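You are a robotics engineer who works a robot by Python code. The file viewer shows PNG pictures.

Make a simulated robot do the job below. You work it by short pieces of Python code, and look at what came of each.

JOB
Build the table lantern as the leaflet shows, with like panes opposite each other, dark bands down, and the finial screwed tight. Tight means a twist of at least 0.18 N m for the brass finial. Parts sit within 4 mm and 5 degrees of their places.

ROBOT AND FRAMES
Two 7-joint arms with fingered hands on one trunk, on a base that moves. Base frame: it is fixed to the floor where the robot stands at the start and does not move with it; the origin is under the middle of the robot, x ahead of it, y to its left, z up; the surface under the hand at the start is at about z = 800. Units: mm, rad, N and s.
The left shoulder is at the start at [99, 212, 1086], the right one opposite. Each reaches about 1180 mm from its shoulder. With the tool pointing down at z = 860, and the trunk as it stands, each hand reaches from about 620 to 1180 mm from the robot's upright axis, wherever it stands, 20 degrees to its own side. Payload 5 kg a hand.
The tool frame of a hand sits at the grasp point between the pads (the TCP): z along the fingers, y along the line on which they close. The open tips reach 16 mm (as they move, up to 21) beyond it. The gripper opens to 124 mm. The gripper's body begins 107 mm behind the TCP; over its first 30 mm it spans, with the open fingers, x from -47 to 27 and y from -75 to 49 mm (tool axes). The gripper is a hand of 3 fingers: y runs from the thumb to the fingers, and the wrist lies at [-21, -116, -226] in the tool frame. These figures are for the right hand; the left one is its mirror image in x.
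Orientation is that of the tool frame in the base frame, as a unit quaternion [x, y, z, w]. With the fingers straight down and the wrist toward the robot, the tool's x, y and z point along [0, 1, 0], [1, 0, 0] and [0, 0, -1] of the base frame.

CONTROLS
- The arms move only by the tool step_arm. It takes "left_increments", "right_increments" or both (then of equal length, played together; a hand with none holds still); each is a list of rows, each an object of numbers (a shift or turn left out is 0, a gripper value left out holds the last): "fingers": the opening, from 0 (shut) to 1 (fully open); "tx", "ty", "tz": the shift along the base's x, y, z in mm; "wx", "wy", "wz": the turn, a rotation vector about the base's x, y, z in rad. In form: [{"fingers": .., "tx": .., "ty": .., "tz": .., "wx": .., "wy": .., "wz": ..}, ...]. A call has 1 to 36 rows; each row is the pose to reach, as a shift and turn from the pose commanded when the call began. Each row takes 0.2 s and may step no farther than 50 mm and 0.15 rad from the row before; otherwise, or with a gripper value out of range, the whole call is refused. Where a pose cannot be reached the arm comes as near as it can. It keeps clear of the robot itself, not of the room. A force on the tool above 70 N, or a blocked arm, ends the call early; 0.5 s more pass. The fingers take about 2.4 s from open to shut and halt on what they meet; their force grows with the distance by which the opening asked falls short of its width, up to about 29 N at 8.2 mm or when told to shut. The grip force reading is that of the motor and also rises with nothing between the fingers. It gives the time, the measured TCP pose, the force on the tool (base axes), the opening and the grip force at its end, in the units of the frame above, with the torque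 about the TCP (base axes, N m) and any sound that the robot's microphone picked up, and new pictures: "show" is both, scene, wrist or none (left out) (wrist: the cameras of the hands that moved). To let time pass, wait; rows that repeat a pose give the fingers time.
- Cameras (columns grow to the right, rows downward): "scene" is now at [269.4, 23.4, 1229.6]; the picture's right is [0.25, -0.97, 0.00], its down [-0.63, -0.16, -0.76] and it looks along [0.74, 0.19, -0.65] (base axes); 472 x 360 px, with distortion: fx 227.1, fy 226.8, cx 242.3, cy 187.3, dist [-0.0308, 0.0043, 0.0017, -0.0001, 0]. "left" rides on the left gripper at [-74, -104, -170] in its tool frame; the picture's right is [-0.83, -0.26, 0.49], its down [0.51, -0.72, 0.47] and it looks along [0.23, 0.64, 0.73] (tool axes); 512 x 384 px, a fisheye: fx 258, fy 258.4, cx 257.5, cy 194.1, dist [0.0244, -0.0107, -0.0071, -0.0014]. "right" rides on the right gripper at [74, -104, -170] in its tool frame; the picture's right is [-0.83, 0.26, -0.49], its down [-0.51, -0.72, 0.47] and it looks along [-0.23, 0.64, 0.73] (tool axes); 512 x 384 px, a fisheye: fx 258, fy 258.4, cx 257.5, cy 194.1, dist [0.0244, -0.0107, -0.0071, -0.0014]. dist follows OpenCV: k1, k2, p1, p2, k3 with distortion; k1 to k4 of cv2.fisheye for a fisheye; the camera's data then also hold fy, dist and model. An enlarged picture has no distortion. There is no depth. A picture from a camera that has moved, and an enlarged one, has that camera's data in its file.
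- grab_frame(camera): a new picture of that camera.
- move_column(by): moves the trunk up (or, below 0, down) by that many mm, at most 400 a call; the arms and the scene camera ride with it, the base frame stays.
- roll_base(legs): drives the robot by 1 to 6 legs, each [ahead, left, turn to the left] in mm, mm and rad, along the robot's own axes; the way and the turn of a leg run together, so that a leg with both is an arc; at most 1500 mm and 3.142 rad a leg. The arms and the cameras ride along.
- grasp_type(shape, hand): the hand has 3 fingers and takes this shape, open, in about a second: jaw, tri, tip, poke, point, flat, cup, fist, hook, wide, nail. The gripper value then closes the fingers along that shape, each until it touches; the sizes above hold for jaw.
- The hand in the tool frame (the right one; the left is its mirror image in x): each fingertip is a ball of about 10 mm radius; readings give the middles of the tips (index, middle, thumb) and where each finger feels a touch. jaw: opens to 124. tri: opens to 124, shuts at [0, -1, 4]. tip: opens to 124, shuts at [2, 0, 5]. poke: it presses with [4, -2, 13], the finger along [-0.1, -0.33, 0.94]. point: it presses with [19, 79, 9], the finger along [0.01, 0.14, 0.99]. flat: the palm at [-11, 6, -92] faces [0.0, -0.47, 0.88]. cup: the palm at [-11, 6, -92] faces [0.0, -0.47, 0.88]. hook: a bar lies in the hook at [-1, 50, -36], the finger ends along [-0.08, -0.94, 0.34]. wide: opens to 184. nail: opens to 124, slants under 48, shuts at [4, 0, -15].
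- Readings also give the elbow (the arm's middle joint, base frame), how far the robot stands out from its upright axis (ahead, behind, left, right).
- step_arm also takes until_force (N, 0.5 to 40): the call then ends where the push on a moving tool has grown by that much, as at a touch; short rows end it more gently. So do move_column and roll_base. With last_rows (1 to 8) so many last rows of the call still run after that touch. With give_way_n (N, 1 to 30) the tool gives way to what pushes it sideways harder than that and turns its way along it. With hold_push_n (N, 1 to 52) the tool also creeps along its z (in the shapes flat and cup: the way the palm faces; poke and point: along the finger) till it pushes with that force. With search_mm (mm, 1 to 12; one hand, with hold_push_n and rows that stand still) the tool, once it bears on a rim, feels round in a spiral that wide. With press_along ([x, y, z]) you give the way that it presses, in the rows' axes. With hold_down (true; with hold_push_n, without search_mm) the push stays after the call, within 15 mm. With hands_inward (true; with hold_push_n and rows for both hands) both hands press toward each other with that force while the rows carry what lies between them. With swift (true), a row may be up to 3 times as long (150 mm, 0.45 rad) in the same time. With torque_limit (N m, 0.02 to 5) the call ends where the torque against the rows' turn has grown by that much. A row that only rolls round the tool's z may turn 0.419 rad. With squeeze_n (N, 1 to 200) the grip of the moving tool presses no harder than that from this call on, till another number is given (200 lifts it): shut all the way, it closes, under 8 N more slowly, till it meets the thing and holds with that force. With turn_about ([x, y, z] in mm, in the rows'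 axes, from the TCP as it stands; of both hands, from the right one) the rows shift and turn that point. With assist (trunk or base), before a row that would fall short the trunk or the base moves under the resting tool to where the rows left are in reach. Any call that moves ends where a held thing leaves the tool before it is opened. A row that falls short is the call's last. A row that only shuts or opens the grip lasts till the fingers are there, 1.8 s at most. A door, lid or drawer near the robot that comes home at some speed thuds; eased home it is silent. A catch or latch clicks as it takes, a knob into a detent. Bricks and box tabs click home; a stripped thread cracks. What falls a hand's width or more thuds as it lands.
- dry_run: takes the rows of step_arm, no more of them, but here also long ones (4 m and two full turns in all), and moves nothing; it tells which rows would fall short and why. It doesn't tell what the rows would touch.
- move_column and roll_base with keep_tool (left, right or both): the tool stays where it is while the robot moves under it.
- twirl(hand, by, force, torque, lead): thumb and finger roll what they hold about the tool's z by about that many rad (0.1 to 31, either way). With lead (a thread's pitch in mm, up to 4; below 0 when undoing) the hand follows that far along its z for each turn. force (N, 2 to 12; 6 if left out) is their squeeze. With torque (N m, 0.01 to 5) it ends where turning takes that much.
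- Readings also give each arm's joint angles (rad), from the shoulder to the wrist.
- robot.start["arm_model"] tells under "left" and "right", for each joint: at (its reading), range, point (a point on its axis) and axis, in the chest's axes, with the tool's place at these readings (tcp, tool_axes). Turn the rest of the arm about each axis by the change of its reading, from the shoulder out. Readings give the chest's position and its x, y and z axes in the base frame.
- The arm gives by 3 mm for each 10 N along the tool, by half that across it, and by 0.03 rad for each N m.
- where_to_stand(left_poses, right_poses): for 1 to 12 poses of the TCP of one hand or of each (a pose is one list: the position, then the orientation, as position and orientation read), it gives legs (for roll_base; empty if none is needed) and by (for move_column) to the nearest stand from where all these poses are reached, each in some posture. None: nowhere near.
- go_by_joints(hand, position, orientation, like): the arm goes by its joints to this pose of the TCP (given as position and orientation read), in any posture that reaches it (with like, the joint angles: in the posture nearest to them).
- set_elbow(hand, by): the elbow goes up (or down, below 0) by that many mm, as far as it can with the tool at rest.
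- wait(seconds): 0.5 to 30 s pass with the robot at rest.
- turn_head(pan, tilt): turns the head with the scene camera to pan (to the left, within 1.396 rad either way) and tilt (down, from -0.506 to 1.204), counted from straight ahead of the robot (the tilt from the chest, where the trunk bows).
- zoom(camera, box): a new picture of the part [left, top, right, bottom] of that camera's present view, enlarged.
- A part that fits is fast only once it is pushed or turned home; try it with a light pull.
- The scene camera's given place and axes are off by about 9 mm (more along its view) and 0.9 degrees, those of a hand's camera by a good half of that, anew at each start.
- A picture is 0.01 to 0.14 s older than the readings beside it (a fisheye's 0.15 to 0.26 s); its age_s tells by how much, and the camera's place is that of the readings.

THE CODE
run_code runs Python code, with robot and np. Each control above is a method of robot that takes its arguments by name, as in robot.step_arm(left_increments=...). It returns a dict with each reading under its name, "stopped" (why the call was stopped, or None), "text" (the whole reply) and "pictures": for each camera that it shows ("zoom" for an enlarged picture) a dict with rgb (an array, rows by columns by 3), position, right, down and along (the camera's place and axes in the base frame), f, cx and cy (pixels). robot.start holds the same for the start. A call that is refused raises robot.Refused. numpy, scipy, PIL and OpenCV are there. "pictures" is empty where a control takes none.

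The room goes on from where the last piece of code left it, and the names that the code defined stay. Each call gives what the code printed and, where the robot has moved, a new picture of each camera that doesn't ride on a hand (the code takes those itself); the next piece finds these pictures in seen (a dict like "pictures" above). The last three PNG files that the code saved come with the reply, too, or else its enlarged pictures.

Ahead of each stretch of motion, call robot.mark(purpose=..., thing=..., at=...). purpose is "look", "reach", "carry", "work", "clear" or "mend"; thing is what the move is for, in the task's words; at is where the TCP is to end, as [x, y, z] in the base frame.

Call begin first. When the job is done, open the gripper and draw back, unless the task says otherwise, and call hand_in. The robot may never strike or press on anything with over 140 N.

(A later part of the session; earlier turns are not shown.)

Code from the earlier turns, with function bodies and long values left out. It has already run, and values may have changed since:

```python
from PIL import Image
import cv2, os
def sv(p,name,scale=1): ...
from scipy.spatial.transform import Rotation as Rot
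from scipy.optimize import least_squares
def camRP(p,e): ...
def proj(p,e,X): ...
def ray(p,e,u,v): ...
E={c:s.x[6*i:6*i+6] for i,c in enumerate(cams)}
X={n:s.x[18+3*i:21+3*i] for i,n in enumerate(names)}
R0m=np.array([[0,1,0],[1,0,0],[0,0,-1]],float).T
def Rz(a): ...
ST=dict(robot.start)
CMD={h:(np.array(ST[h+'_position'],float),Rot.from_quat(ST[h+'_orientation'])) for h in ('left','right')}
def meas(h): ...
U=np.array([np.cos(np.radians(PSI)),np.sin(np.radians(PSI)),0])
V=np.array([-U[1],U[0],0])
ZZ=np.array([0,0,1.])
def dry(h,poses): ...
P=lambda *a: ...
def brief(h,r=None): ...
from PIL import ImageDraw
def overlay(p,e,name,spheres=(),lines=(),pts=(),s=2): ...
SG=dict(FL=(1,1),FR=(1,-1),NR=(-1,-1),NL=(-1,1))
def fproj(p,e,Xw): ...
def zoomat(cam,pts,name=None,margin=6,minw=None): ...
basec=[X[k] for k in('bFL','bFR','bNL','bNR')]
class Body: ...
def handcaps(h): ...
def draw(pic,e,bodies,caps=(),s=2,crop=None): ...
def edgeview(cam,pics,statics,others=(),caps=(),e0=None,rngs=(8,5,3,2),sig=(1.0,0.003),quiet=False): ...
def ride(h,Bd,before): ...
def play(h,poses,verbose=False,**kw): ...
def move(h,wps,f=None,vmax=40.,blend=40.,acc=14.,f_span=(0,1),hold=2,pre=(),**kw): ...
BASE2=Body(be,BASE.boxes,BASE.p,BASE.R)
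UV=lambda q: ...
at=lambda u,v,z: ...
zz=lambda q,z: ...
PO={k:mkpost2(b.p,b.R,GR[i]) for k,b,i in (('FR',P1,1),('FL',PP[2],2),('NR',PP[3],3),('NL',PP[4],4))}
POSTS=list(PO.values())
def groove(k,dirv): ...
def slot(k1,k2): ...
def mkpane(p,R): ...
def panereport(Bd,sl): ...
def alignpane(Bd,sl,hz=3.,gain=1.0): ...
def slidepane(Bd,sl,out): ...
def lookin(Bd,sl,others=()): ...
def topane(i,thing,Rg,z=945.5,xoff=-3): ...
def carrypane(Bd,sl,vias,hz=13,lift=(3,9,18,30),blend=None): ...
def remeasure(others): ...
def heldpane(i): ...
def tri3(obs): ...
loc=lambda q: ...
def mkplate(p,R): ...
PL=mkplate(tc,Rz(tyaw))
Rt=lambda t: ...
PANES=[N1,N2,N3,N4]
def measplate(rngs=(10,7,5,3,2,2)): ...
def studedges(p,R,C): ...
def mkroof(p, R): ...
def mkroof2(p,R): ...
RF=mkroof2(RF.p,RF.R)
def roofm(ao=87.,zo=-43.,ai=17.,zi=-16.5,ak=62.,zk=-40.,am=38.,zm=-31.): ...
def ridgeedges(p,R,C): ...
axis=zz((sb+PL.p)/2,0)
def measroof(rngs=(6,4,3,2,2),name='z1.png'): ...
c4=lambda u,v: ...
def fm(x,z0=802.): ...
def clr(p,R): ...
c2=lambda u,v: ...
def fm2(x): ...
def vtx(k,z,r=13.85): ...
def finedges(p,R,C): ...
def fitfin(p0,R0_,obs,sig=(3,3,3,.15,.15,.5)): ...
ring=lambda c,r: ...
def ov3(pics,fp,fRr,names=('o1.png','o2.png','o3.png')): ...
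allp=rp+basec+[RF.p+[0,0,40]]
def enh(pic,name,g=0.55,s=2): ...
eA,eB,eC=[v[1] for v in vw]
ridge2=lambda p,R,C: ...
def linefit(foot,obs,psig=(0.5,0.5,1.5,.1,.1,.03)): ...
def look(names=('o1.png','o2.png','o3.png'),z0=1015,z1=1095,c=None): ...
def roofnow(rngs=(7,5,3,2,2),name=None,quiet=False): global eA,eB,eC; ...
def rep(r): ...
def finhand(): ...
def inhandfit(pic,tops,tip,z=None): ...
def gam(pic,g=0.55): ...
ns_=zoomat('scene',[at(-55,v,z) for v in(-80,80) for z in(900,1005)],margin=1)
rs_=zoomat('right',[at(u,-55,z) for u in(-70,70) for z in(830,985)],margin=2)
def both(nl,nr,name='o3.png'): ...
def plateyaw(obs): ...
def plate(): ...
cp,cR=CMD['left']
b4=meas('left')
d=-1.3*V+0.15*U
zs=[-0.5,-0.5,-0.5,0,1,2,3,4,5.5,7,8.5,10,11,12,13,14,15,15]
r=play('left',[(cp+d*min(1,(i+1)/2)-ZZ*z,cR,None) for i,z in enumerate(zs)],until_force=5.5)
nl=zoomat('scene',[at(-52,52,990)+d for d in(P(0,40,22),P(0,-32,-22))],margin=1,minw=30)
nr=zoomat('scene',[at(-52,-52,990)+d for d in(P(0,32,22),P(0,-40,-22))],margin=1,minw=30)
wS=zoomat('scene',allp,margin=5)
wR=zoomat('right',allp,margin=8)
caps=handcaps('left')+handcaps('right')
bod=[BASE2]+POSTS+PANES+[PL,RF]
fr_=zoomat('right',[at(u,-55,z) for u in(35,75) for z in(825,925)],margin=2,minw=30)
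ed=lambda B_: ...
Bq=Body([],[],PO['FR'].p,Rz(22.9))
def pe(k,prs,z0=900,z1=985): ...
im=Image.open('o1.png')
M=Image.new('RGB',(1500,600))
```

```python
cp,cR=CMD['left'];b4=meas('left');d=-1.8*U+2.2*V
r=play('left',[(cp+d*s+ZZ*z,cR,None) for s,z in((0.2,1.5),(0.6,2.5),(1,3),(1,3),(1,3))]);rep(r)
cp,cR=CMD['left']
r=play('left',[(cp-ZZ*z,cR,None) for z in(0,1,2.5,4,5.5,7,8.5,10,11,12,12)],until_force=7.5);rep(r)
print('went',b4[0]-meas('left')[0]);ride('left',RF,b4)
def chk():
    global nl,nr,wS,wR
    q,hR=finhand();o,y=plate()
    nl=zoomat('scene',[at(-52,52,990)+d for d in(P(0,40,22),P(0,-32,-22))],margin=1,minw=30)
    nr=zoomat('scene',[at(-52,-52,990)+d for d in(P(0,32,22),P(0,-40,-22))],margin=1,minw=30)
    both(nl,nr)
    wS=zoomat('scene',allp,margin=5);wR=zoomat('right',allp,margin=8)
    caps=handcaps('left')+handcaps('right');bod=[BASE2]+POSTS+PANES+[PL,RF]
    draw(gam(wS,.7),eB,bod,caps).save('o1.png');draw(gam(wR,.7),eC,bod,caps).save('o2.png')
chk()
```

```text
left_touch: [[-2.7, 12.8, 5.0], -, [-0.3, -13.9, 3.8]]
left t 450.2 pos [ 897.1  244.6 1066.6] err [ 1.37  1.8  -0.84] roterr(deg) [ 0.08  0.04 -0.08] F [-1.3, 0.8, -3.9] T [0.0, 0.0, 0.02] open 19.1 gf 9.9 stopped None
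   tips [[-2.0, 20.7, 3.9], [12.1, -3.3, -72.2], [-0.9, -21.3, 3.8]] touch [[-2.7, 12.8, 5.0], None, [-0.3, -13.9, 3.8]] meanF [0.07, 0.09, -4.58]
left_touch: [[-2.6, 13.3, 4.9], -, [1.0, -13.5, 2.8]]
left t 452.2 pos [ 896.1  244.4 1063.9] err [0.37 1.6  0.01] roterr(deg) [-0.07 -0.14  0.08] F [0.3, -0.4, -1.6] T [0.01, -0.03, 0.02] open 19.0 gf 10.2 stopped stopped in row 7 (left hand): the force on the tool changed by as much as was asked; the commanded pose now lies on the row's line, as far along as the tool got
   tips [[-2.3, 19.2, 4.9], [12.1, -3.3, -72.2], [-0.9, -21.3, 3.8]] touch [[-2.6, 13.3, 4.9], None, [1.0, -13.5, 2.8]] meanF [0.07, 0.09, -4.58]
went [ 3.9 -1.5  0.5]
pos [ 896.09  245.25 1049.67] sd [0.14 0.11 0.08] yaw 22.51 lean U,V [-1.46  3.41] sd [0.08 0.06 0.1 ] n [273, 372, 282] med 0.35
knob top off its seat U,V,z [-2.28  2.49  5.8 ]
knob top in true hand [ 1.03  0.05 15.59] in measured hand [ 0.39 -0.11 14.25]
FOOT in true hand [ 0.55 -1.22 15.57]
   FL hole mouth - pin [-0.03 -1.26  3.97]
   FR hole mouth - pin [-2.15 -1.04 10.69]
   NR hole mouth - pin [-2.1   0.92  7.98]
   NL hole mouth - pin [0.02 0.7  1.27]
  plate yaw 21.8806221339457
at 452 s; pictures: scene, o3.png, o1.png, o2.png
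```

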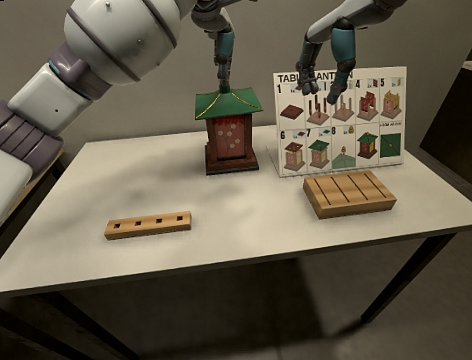

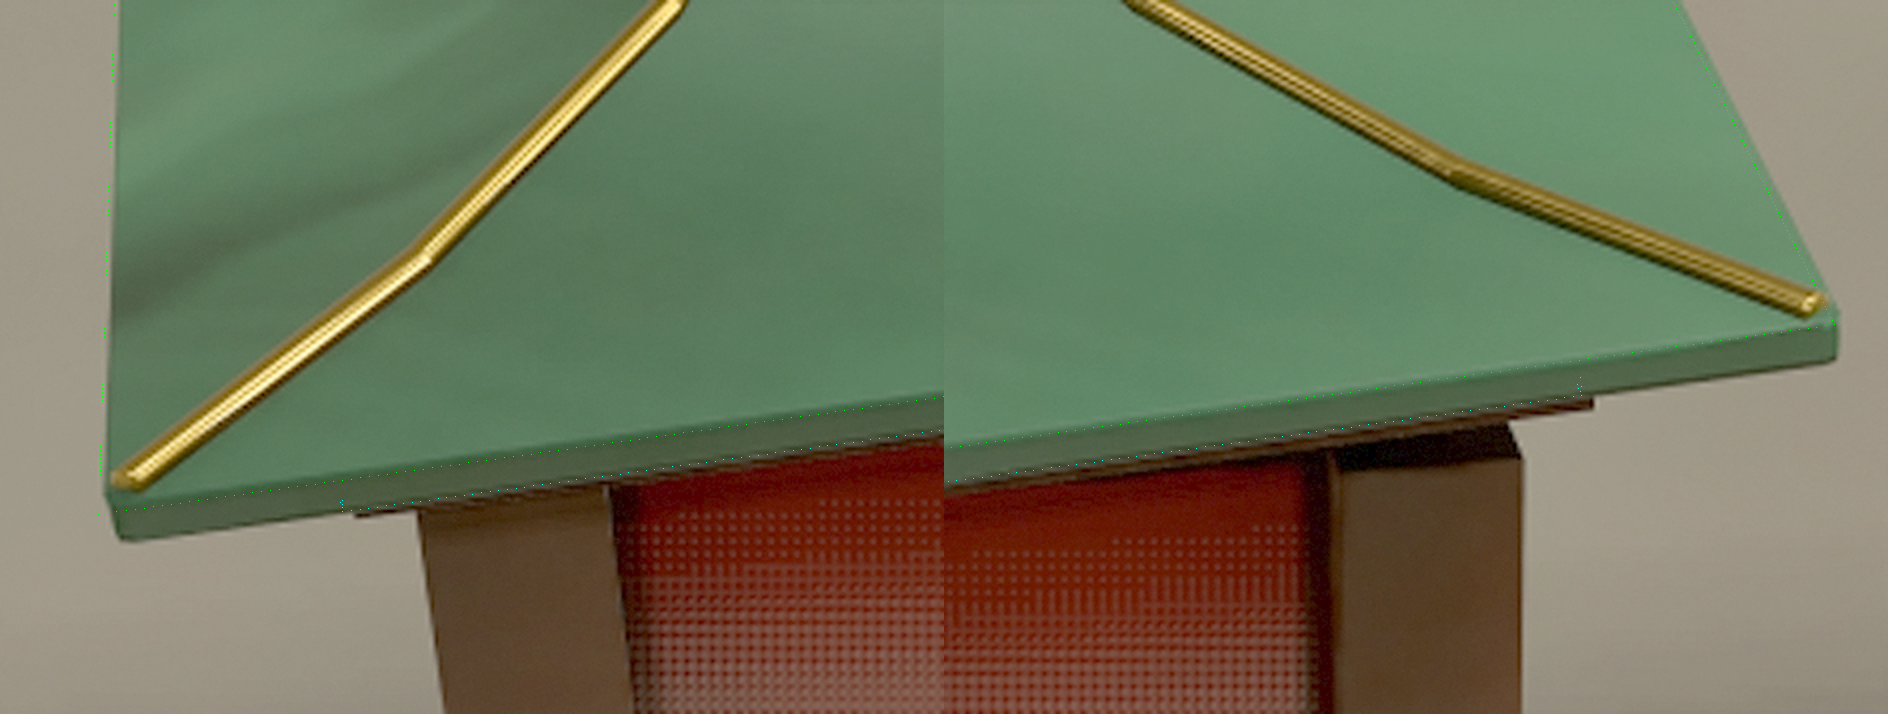

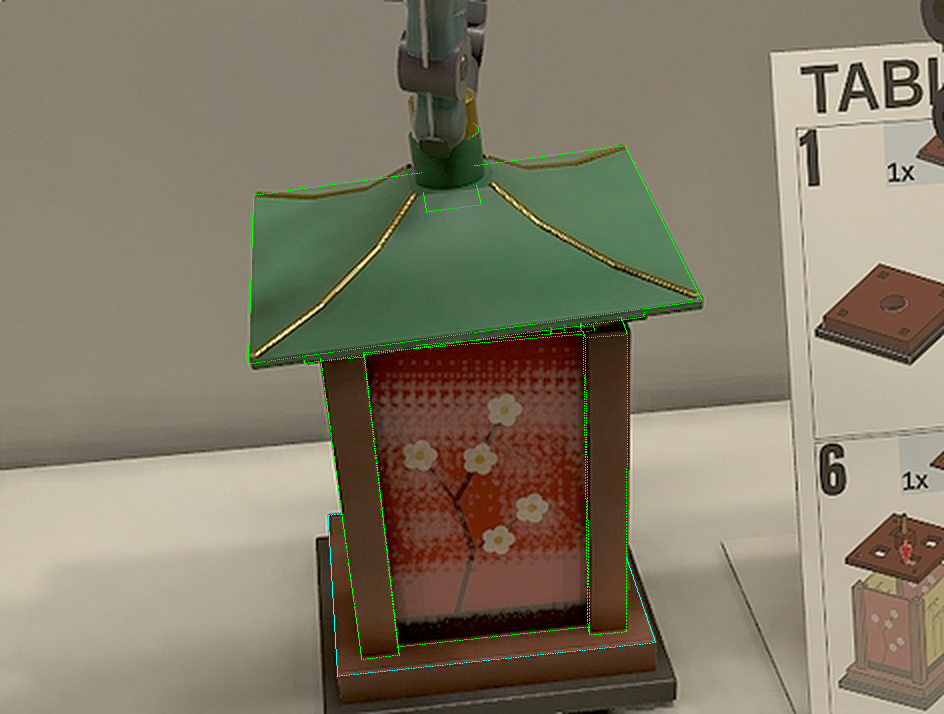

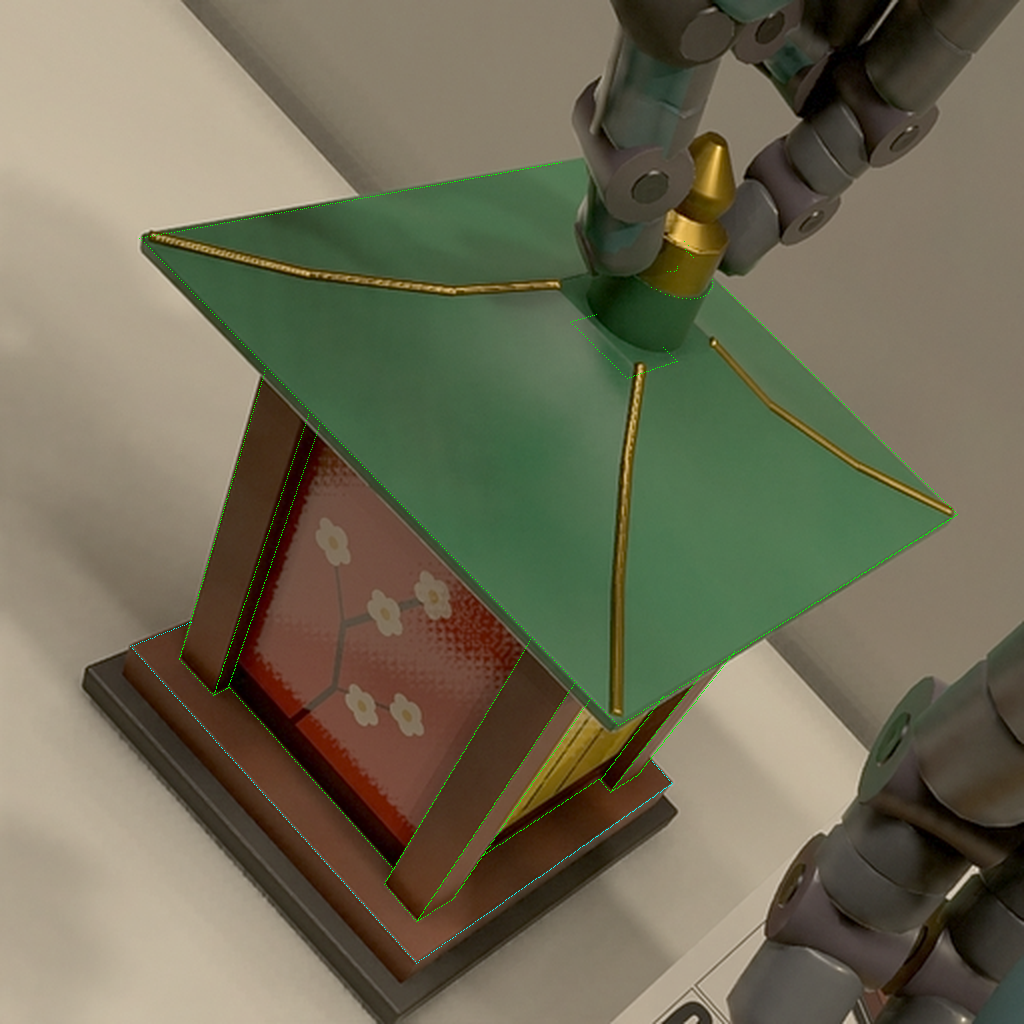

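```python
def onU(pic,e,u,v,Uc):
    C,d=ray(pic,e,*c2(u,v));t_=(Uc-UV(C)[0])/(d@U);return UV(C+d*t_)
def onV(pic,e,u,v,Vc):
    C,d=ray(pic,e,*c2(u,v));t_=(Vc-UV(C)[1])/(d@V);return UV(C+d*t_)
print('near flowers',onU(ns_,eB,556,384,-56.7),onU(ns_,eB,363,488,-56.7),onU(ns_,eB,363,453,-56.7))
print('far flowers',onU(ns_,eB,492,155,53.7),onU(ns_,eB,322,216,53.7))
c6=lambda u,v:((1750+(u-750))/3,(150+v)/3)
print('right pane top inner edge',onV(ns_,eB,*c6(1222,172),-53.7),onV(ns_,eB,*c6(1298,352),-53.7))
fr_=zoomat('right',[at(u,-55,z) for u in(35,75) for z in(825,925)],margin=2,minw=30)
overlay(gam(fr_,0.6),eC,'o2.png',lines=[zz(PO['FR'].p,0)+np.array([a*U+b*V+[0,0,z] for z in zs_]) for a,b in((-8.9,-8.9),(8.9,-8.9),(-8.9,-2.5)) for zs_ in((835.2,850),(900,985))],s=4)
Image.open('o2.png').crop((500,700,1500,1700)).save('o2.png')
print(UV(camRP(fr_,eC)[1]),UV(camRP(ns_,eB)[1]))
print({k:UV(v) for k,v in X.items()})
```

```text
near flowers [-56.7  -10.94 950.46] [-56.7   27.45 932.6 ] [-56.7   26.81 939.89]
far flowers [ 53.7  -10.03 950.5 ] [ 53.7   27.47 940.19]
right pane top inner edge [-14.86 -53.7  984.08] [-45.23 -53.7  984.52]
[-324.2  -153.68 1245.97] [-658.93   44.39 1243.92]
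{'bFL': array([ 75.55,  76.02, 834.22]), 'bFR': array([ 75.89, -75.79, 834.28]), 'bNL': array([-76.14,  75.49, 834.42]), 'bNLb': array([-76.  ,  75.27, 817.54]), 'bNR': array([-75.62, -76.06, 834.14]), 'bNRb': array([-75.71, -75.96, 817.51]), 'ctop': array([ 89.14, 254.14, 873.82]), 'fin': array([ 66.91, 164.23, 837.35]), 'flame': array([ 88.61, 253.71, 898.68]), 'hC': array([ -0.65,  -0.07, 834.52]), 'hFL': array([ 55.14,  55.12, 834.36]), 'hFR': array([ 55.25, -55.18, 834.24]), 'hNL': array([-55.16,  54.85, 834.47]), 'hNR': array([-55.04, -55.28, 834.33]), 'n1F': array([-201.56, -219.22,  953.74]), 'n1N': array([-301.02, -218.9 ,  953.57]), 'n2F': array([-201.95, -269.08,  953.89]), 'n2N': array([-301.7 , -268.77,  953.64]), 'n3F': array([-202.01, -315.68,  953.58]), 'n3N': array([-300.92, -314.91,  953.95]), 'n4F': array([-202.08, -368.98,  953.7 ]), 'n4N': array([-301.83, -368.22,  953.79]), 'nrFL': array([-189.63, -192.63,  840.86]), 'nrNL': array([-313.27, -191.92,  840.86]), 'nrNLb': array([-313.32, -191.98,  802.04]), 'p1FR': array([-260.87,  294.02,  975.11]), 'p1NL': array([-278.5 ,  311.42,  975.11]), 'p1NLb': array([-278.49,  311.49,  826.38]), 'p1NR': array([-278.42,  293.94,  974.79]), 'p1NRb': array([-278.16,  294.4 ,  825.21]), 'p1t': array([-269.48,  302.7 ,  984.1 ]), 'p2FL': array([-260.91,  261.45,  974.8 ]), 'p2FR': array([-260.83,  243.98,  974.79]), 'p2NL': array([-278.6 ,  261.39,  974.87]), 'p2NLb': array([-278.5 ,  261.66,  826.23]), 'p2NR': array([-278.51,  243.95,  974.63]), 'p2NRb': array([-278.4 ,  244.33,  825.43]), 'p2t': array([-269.68,  252.75,  984.11]), 'p3FL': array([-261.4 ,  211.66,  975.16]), 'p3FR': array([-261.28,  194.08,  975.12]), 'p3NL': array([-278.39,  211.59,  974.62]), 'p3NLb': array([-278.59,  211.78,  826.32]), 'p3NR':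 array([-278.54,  194.07,  974.67]), 'p3NRb': array([-278.51,  194.2 ,  825.5 ]), 'p3t': array([-269.69,  202.98,  984.  ]), 'p4FL': array([-261.32,  161.72,  975.04]), 'p4FR': array([-261.4 ,  144.11,  975.05]), 'p4NL': array([-279.08,  161.59,  975.03]), 'p4NLb': array([-278.97,  161.71,  826.35]), 'p4NR': array([-278.78,  144.01,  974.66]), 'p4NRb': array([-278.77,  144.62,  825.53]), 'p4t': array([-270.3 ,  152.82,  984.26]), 'rFL': array([-39.22, 303.93, 803.72]), 'rFR': array([-52.31, 125.54, 803.84]), 'rNL': array([-218.35,  316.  ,  805.32]), 'rkNL': array([-291.69,  327.07,  825.98]), 'rkNR': array([-291.69,  128.39,  823.66]), 'roofh': array([-135.13,  221.18,  850.82]), 'stud': array([-251.95,   -9.15,  866.87]), 'tFL': array([-179.86,   58.73,  810.55]), 'tFR': array([-183.89,  -80.81,  810.83]), 'tNL': array([-319.17,   62.79,  810.3 ]), 'tNLb': array([-320.03,   62.52,  801.69]), 'tNR': array([-323.33,  -77.28,  810.64]), 'thFL': array([-194.95,   44.21,  810.66]), 'thFR': array([-198.06,  -65.71,  810.57]), 'thNL': array([-305.11,   47.42,  810.8 ]), 'thNR': array([-308.22,  -62.58,  810.77])}
at 452 s; pictures: o2.png
```

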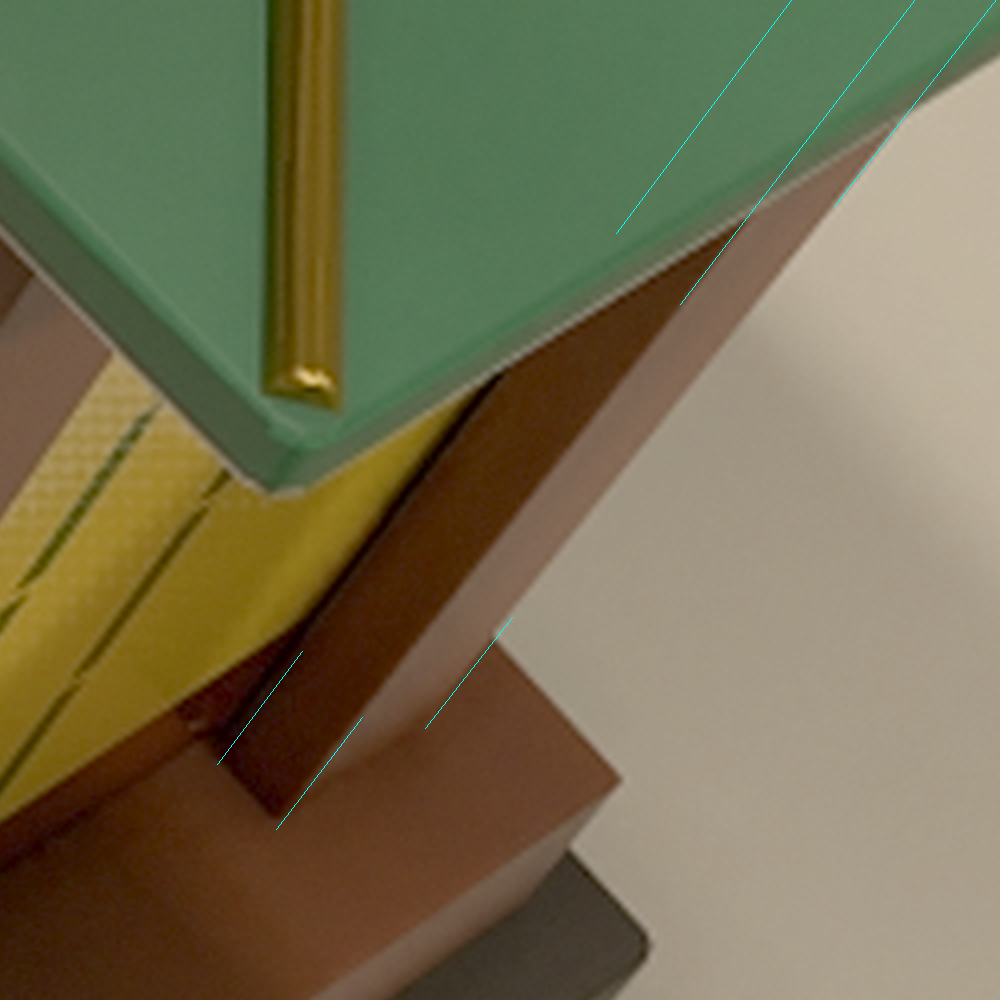

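```python
S_=robot.grab_frame(camera='scene')['pictures']['scene']
def fpl(pic,e,u,v,z):
    s=least_squares(lambda x:fproj(pic,e,P(x[0],x[1],z))[0]-[u,v],[900,0]);return UV(P(*s.x,z))
print('leaflet feet',fpl(S_,eB,281,177,802),fpl(S_,eB,403,164,802))
RL_=Rz(45)*Rot.from_euler('y',-40,degrees=True)*Rot.from_matrix(R0m)
pL_=at(-125,-335,900)
print('TCP',pL_,'cam',UV(pL_+RL_.apply([74,-104,-170])),'wrist',UV(pL_+RL_.apply([-21,-116,-226])),'tips',[UV(pL_+RL_.apply(t_)) for t_ in ST['right_fingertips']])
mid=at(-160,-290,1010)
print(dry('right',[(mid,Rz(45)*Rot.from_euler('y',-25,degrees=True)*Rot.from_matrix(R0m)),(pL_,RL_)]))
```

```text
leaflet feet [-129.05 -145.1   802.  ] [-131.79 -562.97  802.  ]
TCP [ 914.71 -114.04  900.  ] cam [-327.9  -337.52  963.38] wrist [-334.03 -442.54  998.56] tips [array([-103.21, -316.87,  917.44]), array([ -93.6 , -338.33,  917.23]), array([-146.41, -344.13,  876.55])]
every row is in reach
right fingertips at the last pose, as now bent (base frame): [[928.0, -88.0, 913.0], [946.0, -105.0, 912.0], [899.0, -130.0, 871.0]]
at 452 s; pictures: scene
```

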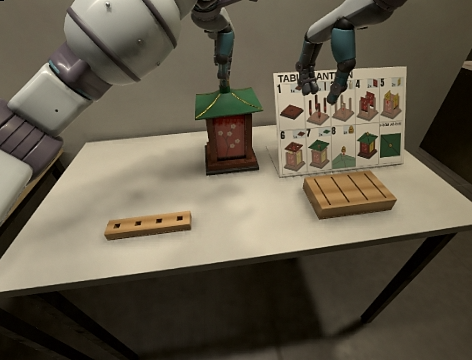

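```python
pL_=at(-155,-335,908)
tilt=lambda a,psi=45:Rz(psi)*Rot.from_euler('y',-a,degrees=True)*Rot.from_matrix(R0m)
robot.mark(purpose='look',thing='top plate',at=pL_.tolist())
r=move('right',[(at(-175,-290,1000),tilt(27)),(pL_,RL_)],vmax=38,blend=60,hold=2);brief('left');rep(r)
gR=robot.grab_frame(camera='right')['pictures']['right'];sv(gR,'o1.png',2)
uR=zoomat('right',[at(u,v,z) for u in(-90,90) for v in(-90,90) for z in(960,1020)],margin=3);enh(uR,'o2.png',0.6)
uF=zoomat('right',[at(u,v,z) for u in(30,80) for v in(-80,-40) for z in(970,1010)],margin=2,minw=30);enh(uF,'o3.png',0.5)
```

```text
left_touch: [[-2.8, 13.7, 5.4], -, [0.5, -14.3, 3.3]]
right t 454.4 pos [ 889.1 -125.8  902.5] err [ 2.03 -0.09 -5.5 ] roterr(deg) [ 0.29  0.   -0.02] F [0.2, 0.0, -0.2] T [0.0, -0.03, 0.02] open 46.5 gf 0.1 stopped None
left t 454.4 pos [ 896.2  244.4 1063.9] err [0.47 1.6  0.01] roterr(deg) [-0.07 -0.14  0.08] F [0.0, 0.5, -1.8] T [0.01, -0.07, 0.0] open 19.0 gf 10.5 stopped None
   tips [[-2.3, 19.2, 4.9], [12.1, -3.3, -72.2], [-0.9, -21.3, 3.8]] touch [[-2.8, 13.7, 5.4], None, [0.5, -14.3, 3.3]] meanF [0.03, 0.3, -0.82]
at 454 s; pictures: scene, o1.png, o2.png, o3.png
```

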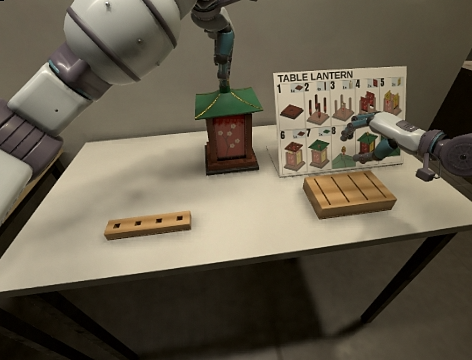

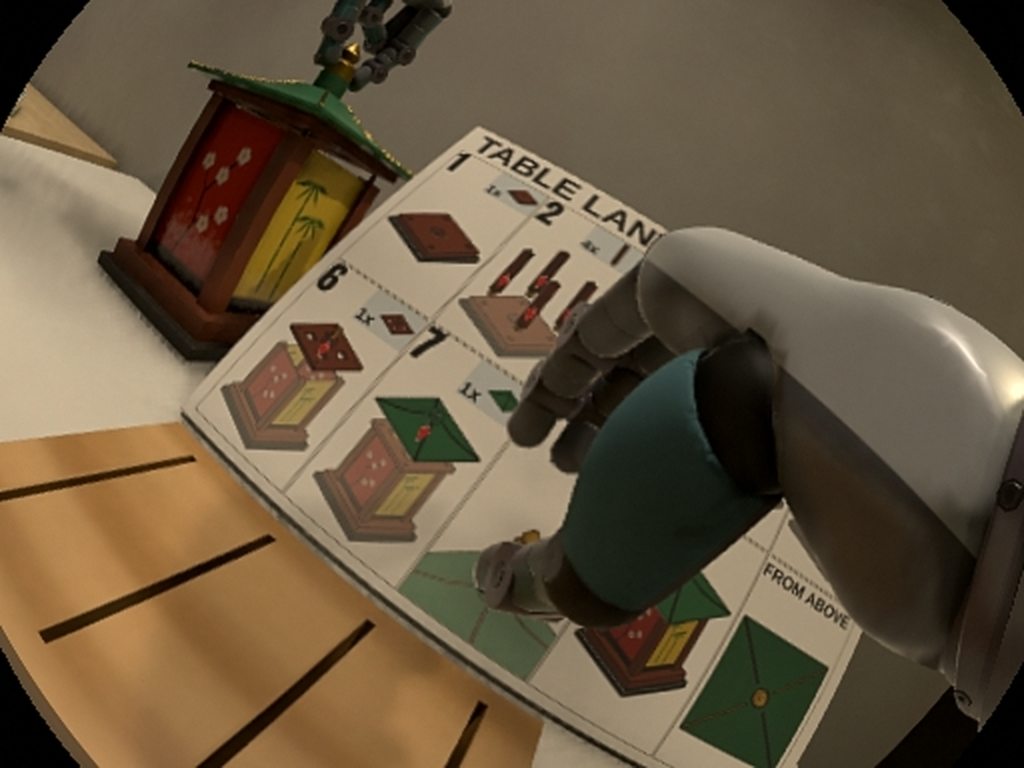

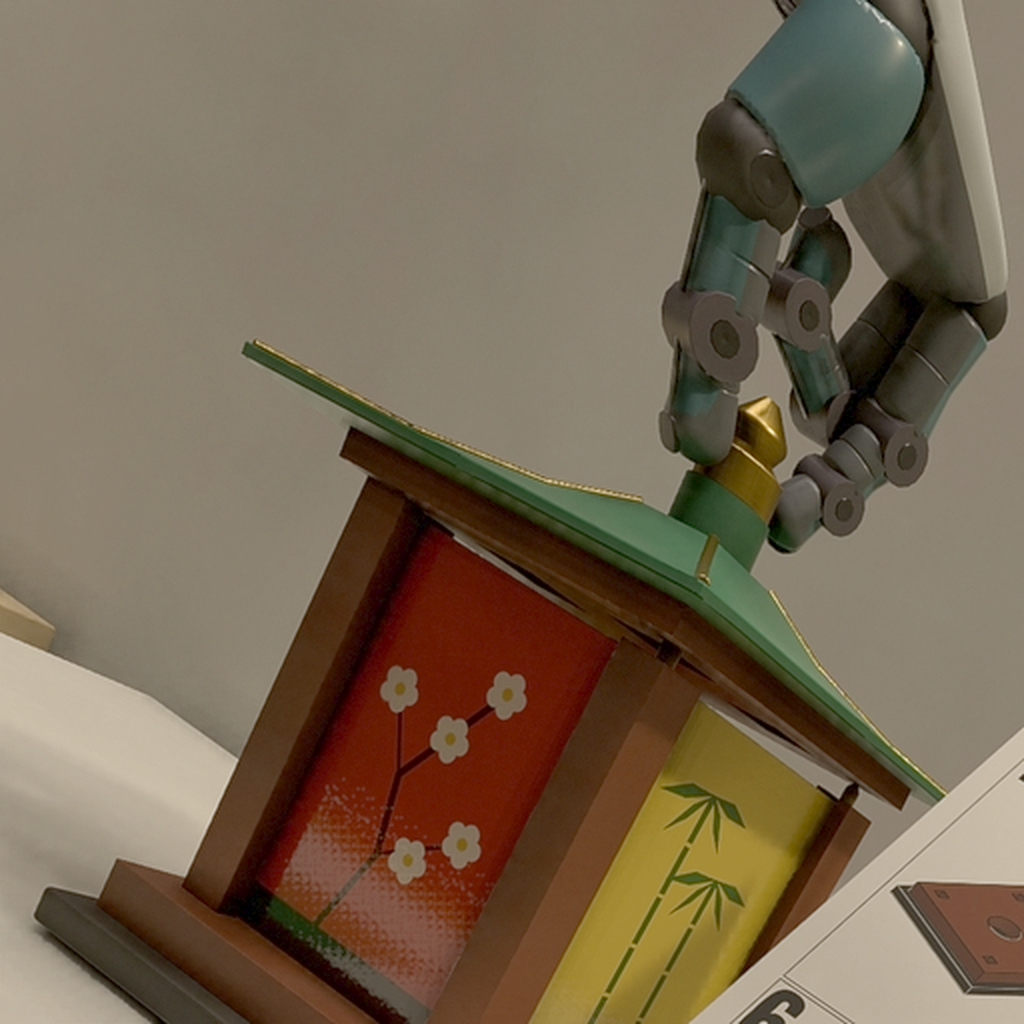

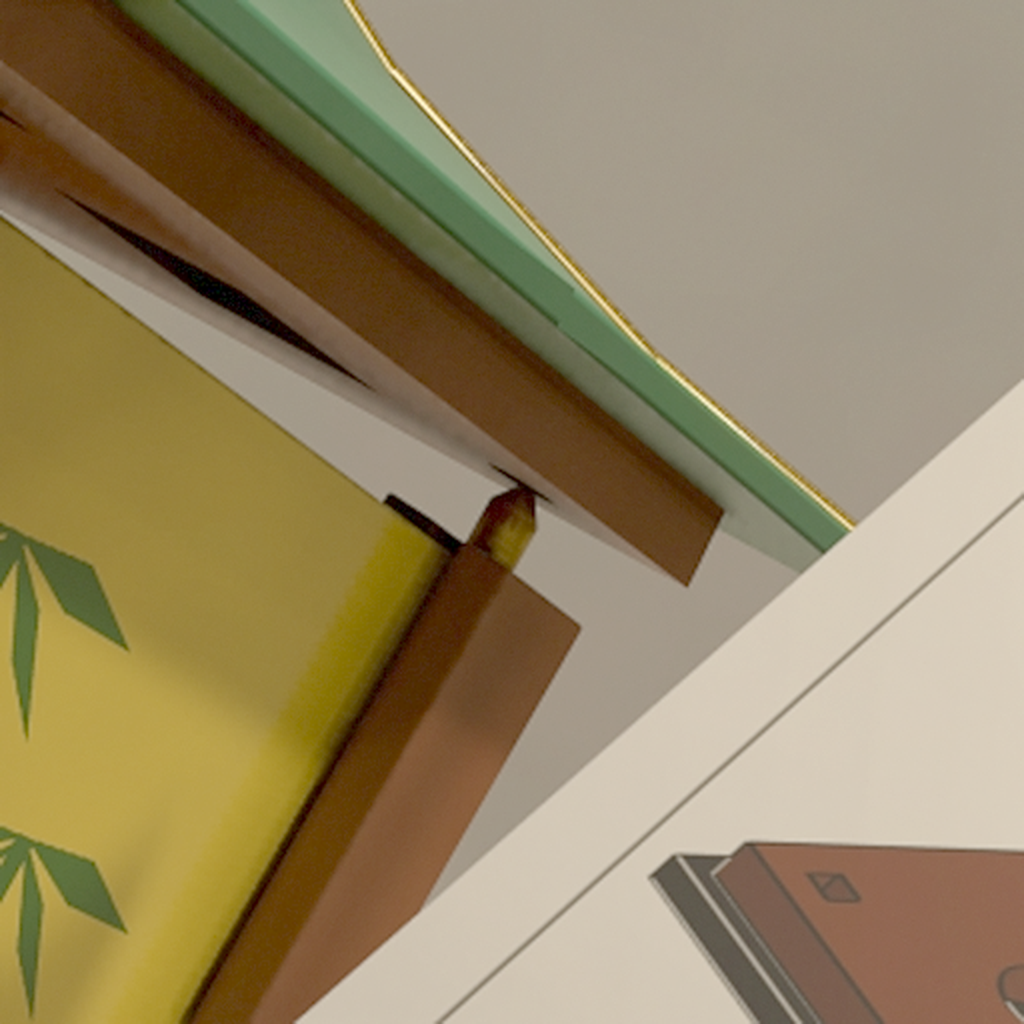

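```python
uN=zoomat('right',[at(u,v,z) for u in(-70,-40) for v in(-70,-40) for z in(975,1005)],margin=2,minw=30);enh(uN,'o1.png',0.4)
uL=zoomat('right',[at(u,v,z) for u in(-70,-40) for v in(70,40) for z in(975,1005)],margin=2,minw=30);enh(uL,'o2.png',0.4)
uF2=zoomat('right',[at(55,-55,z) for z in(985,1000)],margin=2,minw=16);enh(uF2,'o3.png',0.5)
```

```text
at 454 s; pictures: o1.png, o2.png, o3.png
```

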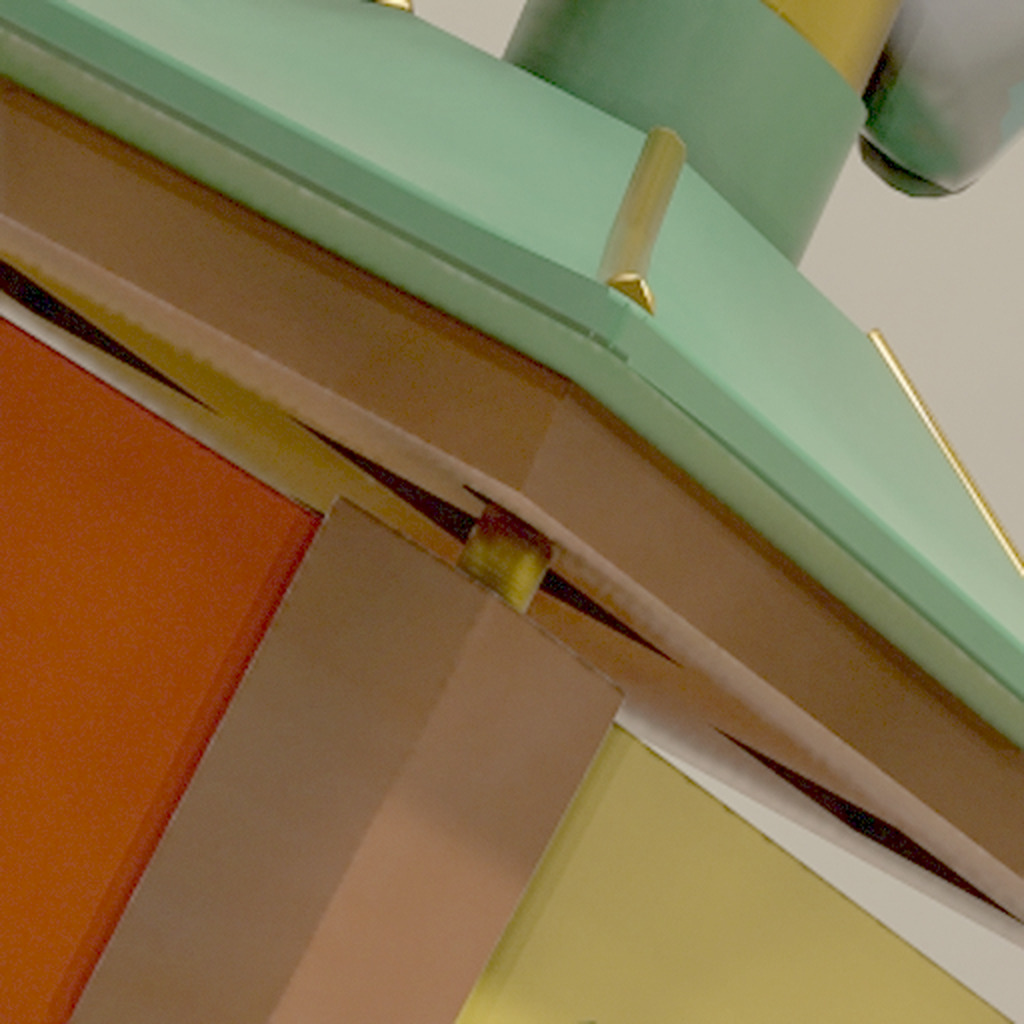

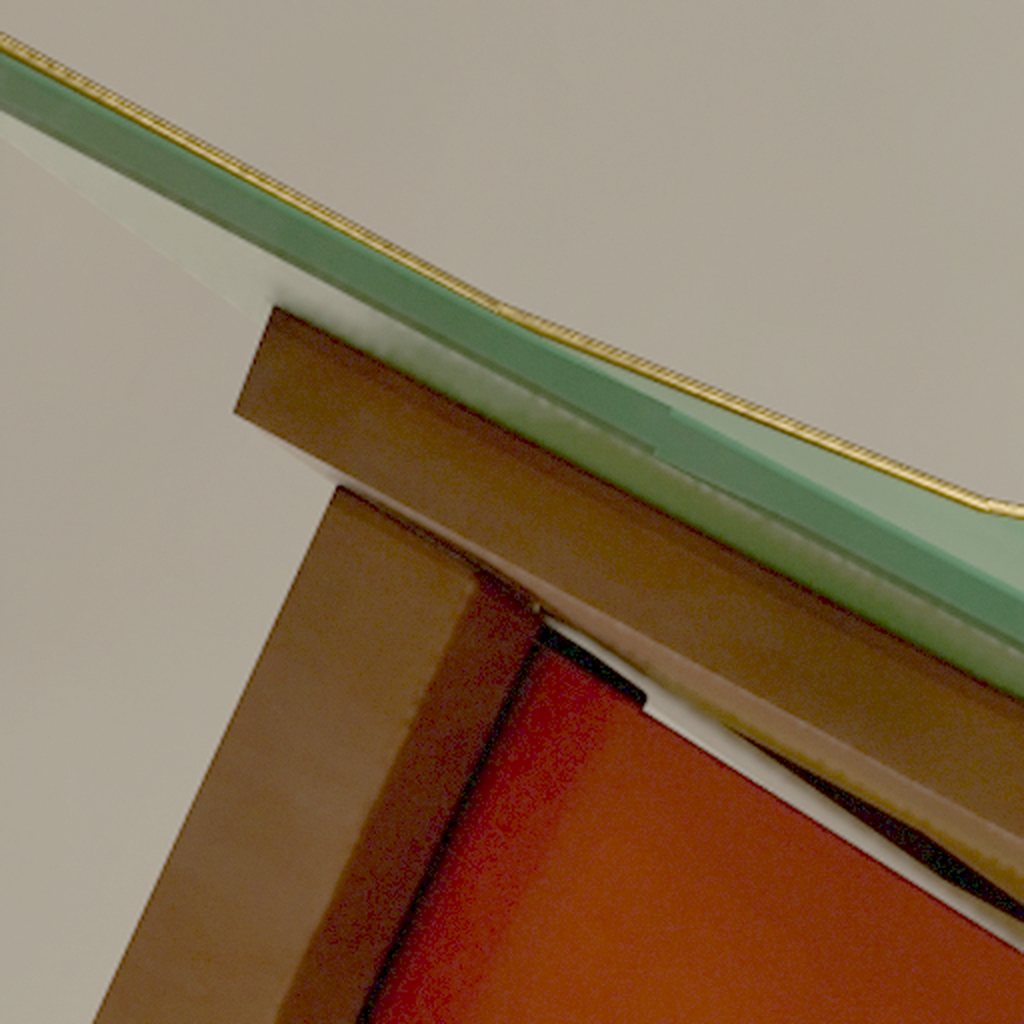

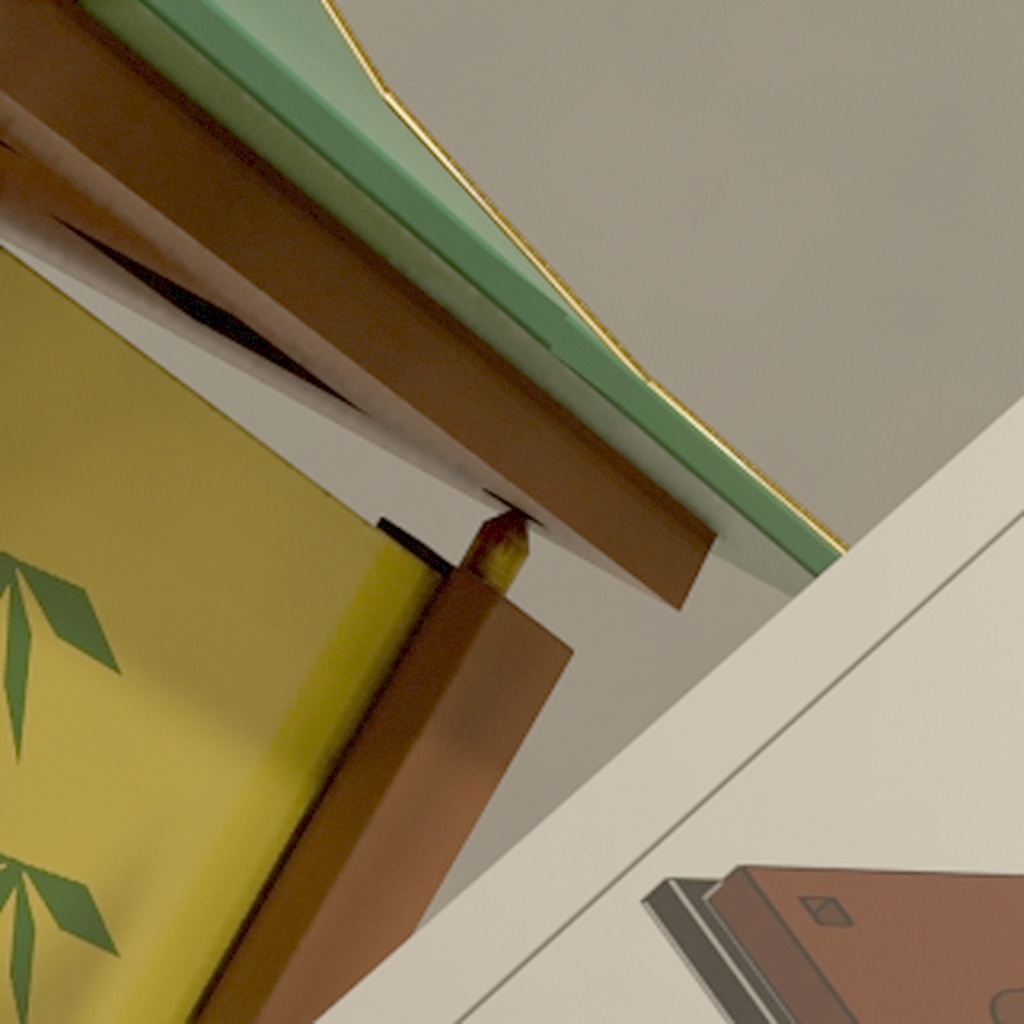

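```python
def upr(pic,e,c,half=14,s=26,g=0.42):
    """upright view of a vertical plane through c, square to the line of sight"""
    C=camRP(pic,e)[1];d=c-C;d[2]=0;d/=np.linalg.norm(d);rt=np.cross(d,ZZ)
    n=int(2*half*s);xs=(np.arange(n)-n/2+.5)/s
    Q=c+xs[None,:,None]*rt-xs[:,None,None]*ZZ
    uv=proj(pic,e,Q.reshape(-1,3)).reshape(n,n,2).astype(np.float32)
    im=Image.fromarray(cv2.remap(gam(pic,g)['rgb'],uv[...,0],uv[...,1],cv2.INTER_CUBIC));return im
import cv2
def pins(name='o1.png'):
    M=Image.new('RGB',(3*624,624))
    for i,(a,b) in enumerate(((-1,1),(-1,-1),(1,-1))):
        c=at(55*a,55*b,988);pic=zoomat('right',[c],margin=2,minw=30);M.paste(upr(pic,E['right'],c,half=24,s=13),(624*i,0))
    M.save(name)
pins('o1.png')
robot.mark(purpose='mend',thing='roof and top plate',at=zz(axis,1058).tolist())
cp,cR=CMD['left'];b4=meas('left');d=1.8*U-0.6*V
r=play('left',[(cp+d*s+ZZ*z,cR,None) for s,z in((0,1.2),(0.5,2),(1,2),(1,2),(1,2))]);rep(r)
pins('o2.png')
```

```text
left_touch: [[-2.5, 12.6, 5.6], -, [0.5, -13.7, 2.8]]
left t 455.7 pos [ 897.9  244.9 1064.7] err [ 0.27  1.95 -1.19] roterr(deg) [ 0.09 -0.12 -0.01] F [-0.5, 1.3, -3.8] T [0.0, -0.04, 0.01] open 19.0 gf 10.3 stopped None
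   tips [[-2.5, 19.6, 5.5], [12.1, -3.3, -72.2], [-0.9, -21.3, 3.8]] touch [[-2.5, 12.6, 5.6], None, [0.5, -13.7, 2.8]] meanF [0.05, 0.16, -4.27]
at 456 s; pictures: scene, o1.png, o2.png
```

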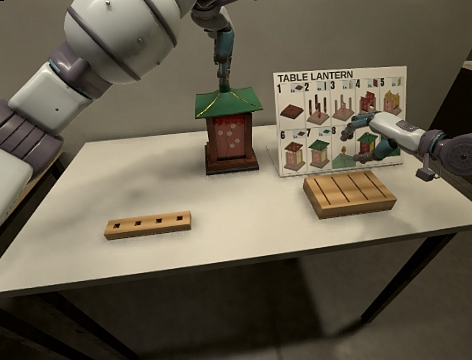

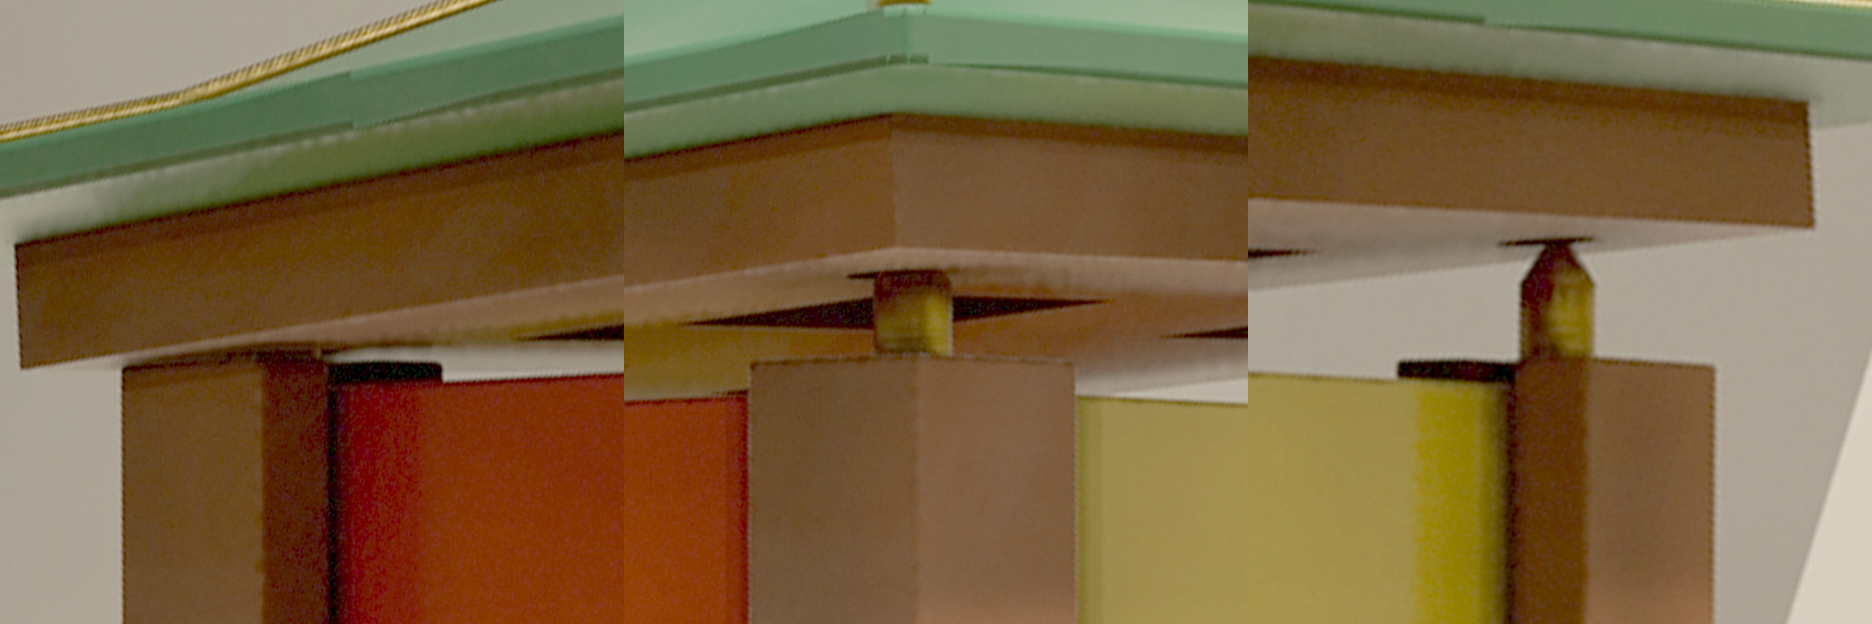

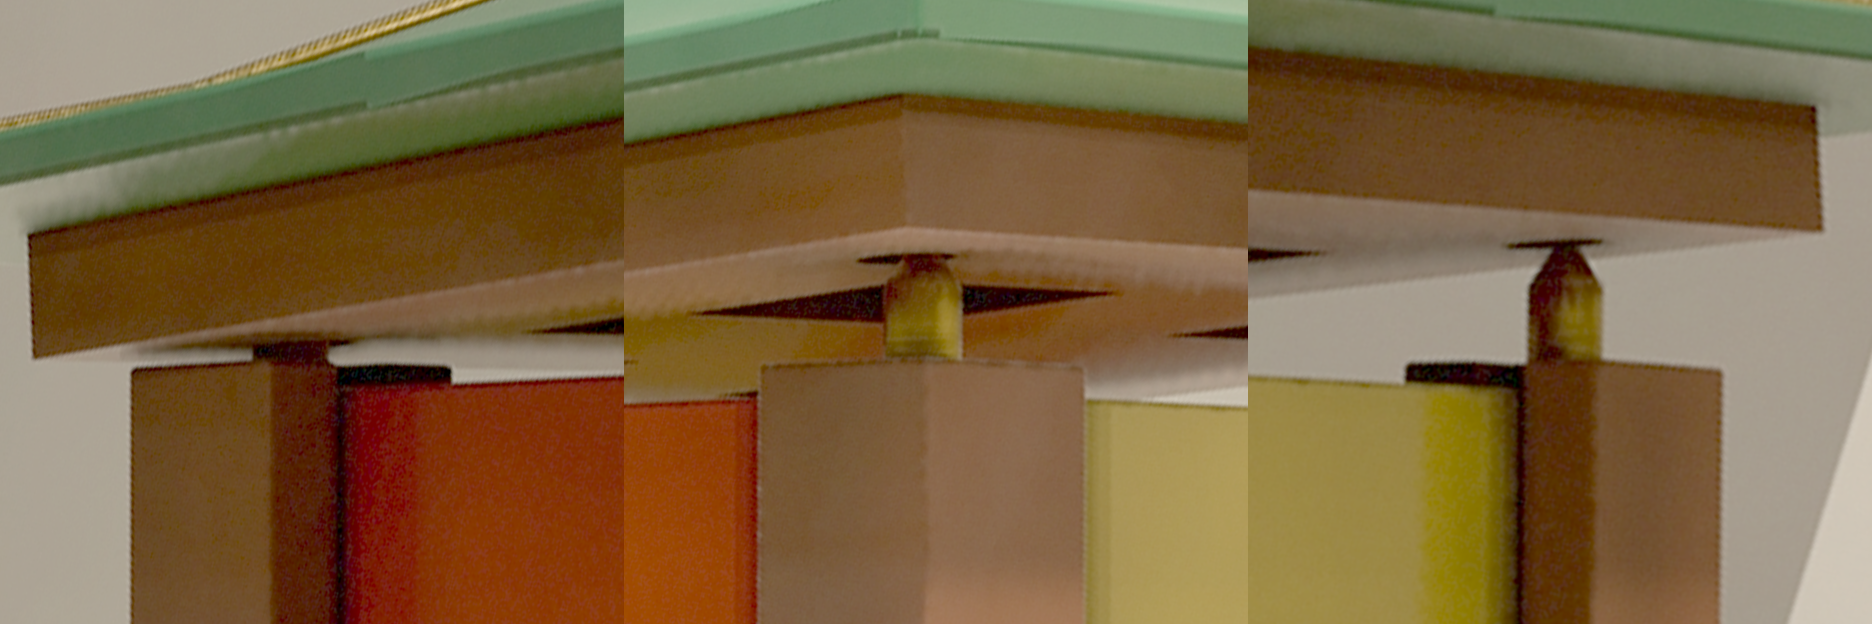

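```python
caps=handcaps('left')
pb=zoomat('right',basec+[at(0,0,990)],margin=5)
eC=edgeview('right',[pb],[BASE2],[RF,PL]+POSTS+PANES,caps,sig=(1.0,0.003),e0=E['right'])
draw(gam(pb,0.6),eC,[BASE2]+POSTS+PANES,caps).save('o1.png')
def lat(pic,e,c,zs,w=22,s=10,g=0.5):
    C=camRP(pic,e)[1];d=c-C;d[2]=0;d/=np.linalg.norm(d);rt=np.cross(d,ZZ)
    xs=np.arange(-w*s,w*s)/s;Q=zz(c,0)+xs[None,:,None]*rt+np.array(zs)[:,None,None]*ZZ
    uv=proj(pic,e,Q.reshape(-1,3)).reshape(len(zs),-1,2).astype(np.float32)
    im=Image.fromarray(cv2.remap(gam(pic,g)['rgb'],uv[...,0],uv[...,1],cv2.INTER_CUBIC));dr=ImageDraw.Draw(im)
    for a in(-1,1):
        for b in(-1,1):
            q=c+8.9*(a*U+b*V)-C;x=(q@rt)/(q@d)*((c-C)@d);
            for y in range(0,len(zs),40): dr.line([((x+w)*s,y),((x+w)*s,y+6)],fill=(0,255,255))
    return im,np.degrees(np.arctan2(d@V,d@U))
M=Image.new('RGB',(3*440,1080))
for i,k in enumerate(('NL','NR','FR')):
    c=at(55.1*SG[k][0],55.1*SG[k][1],900);pic=zoomat('right',[zz(c,825),zz(c,1005)],margin=4)
    im,az=lat(pic,eC,c,np.arange(1008,828,-1/6.));M.paste(im,(440*i,0));print(k,az)
M.save('o2.png')
```

```text
right view [ 0.61 -0.26  0.5 ] [-0.    0.17 -0.01] n 54 med px 0.37
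NL 52.7731348873474
NR 43.43632797475958
FR 34.663112615496225
at 456 s; pictures: o1.png, o2.png
```

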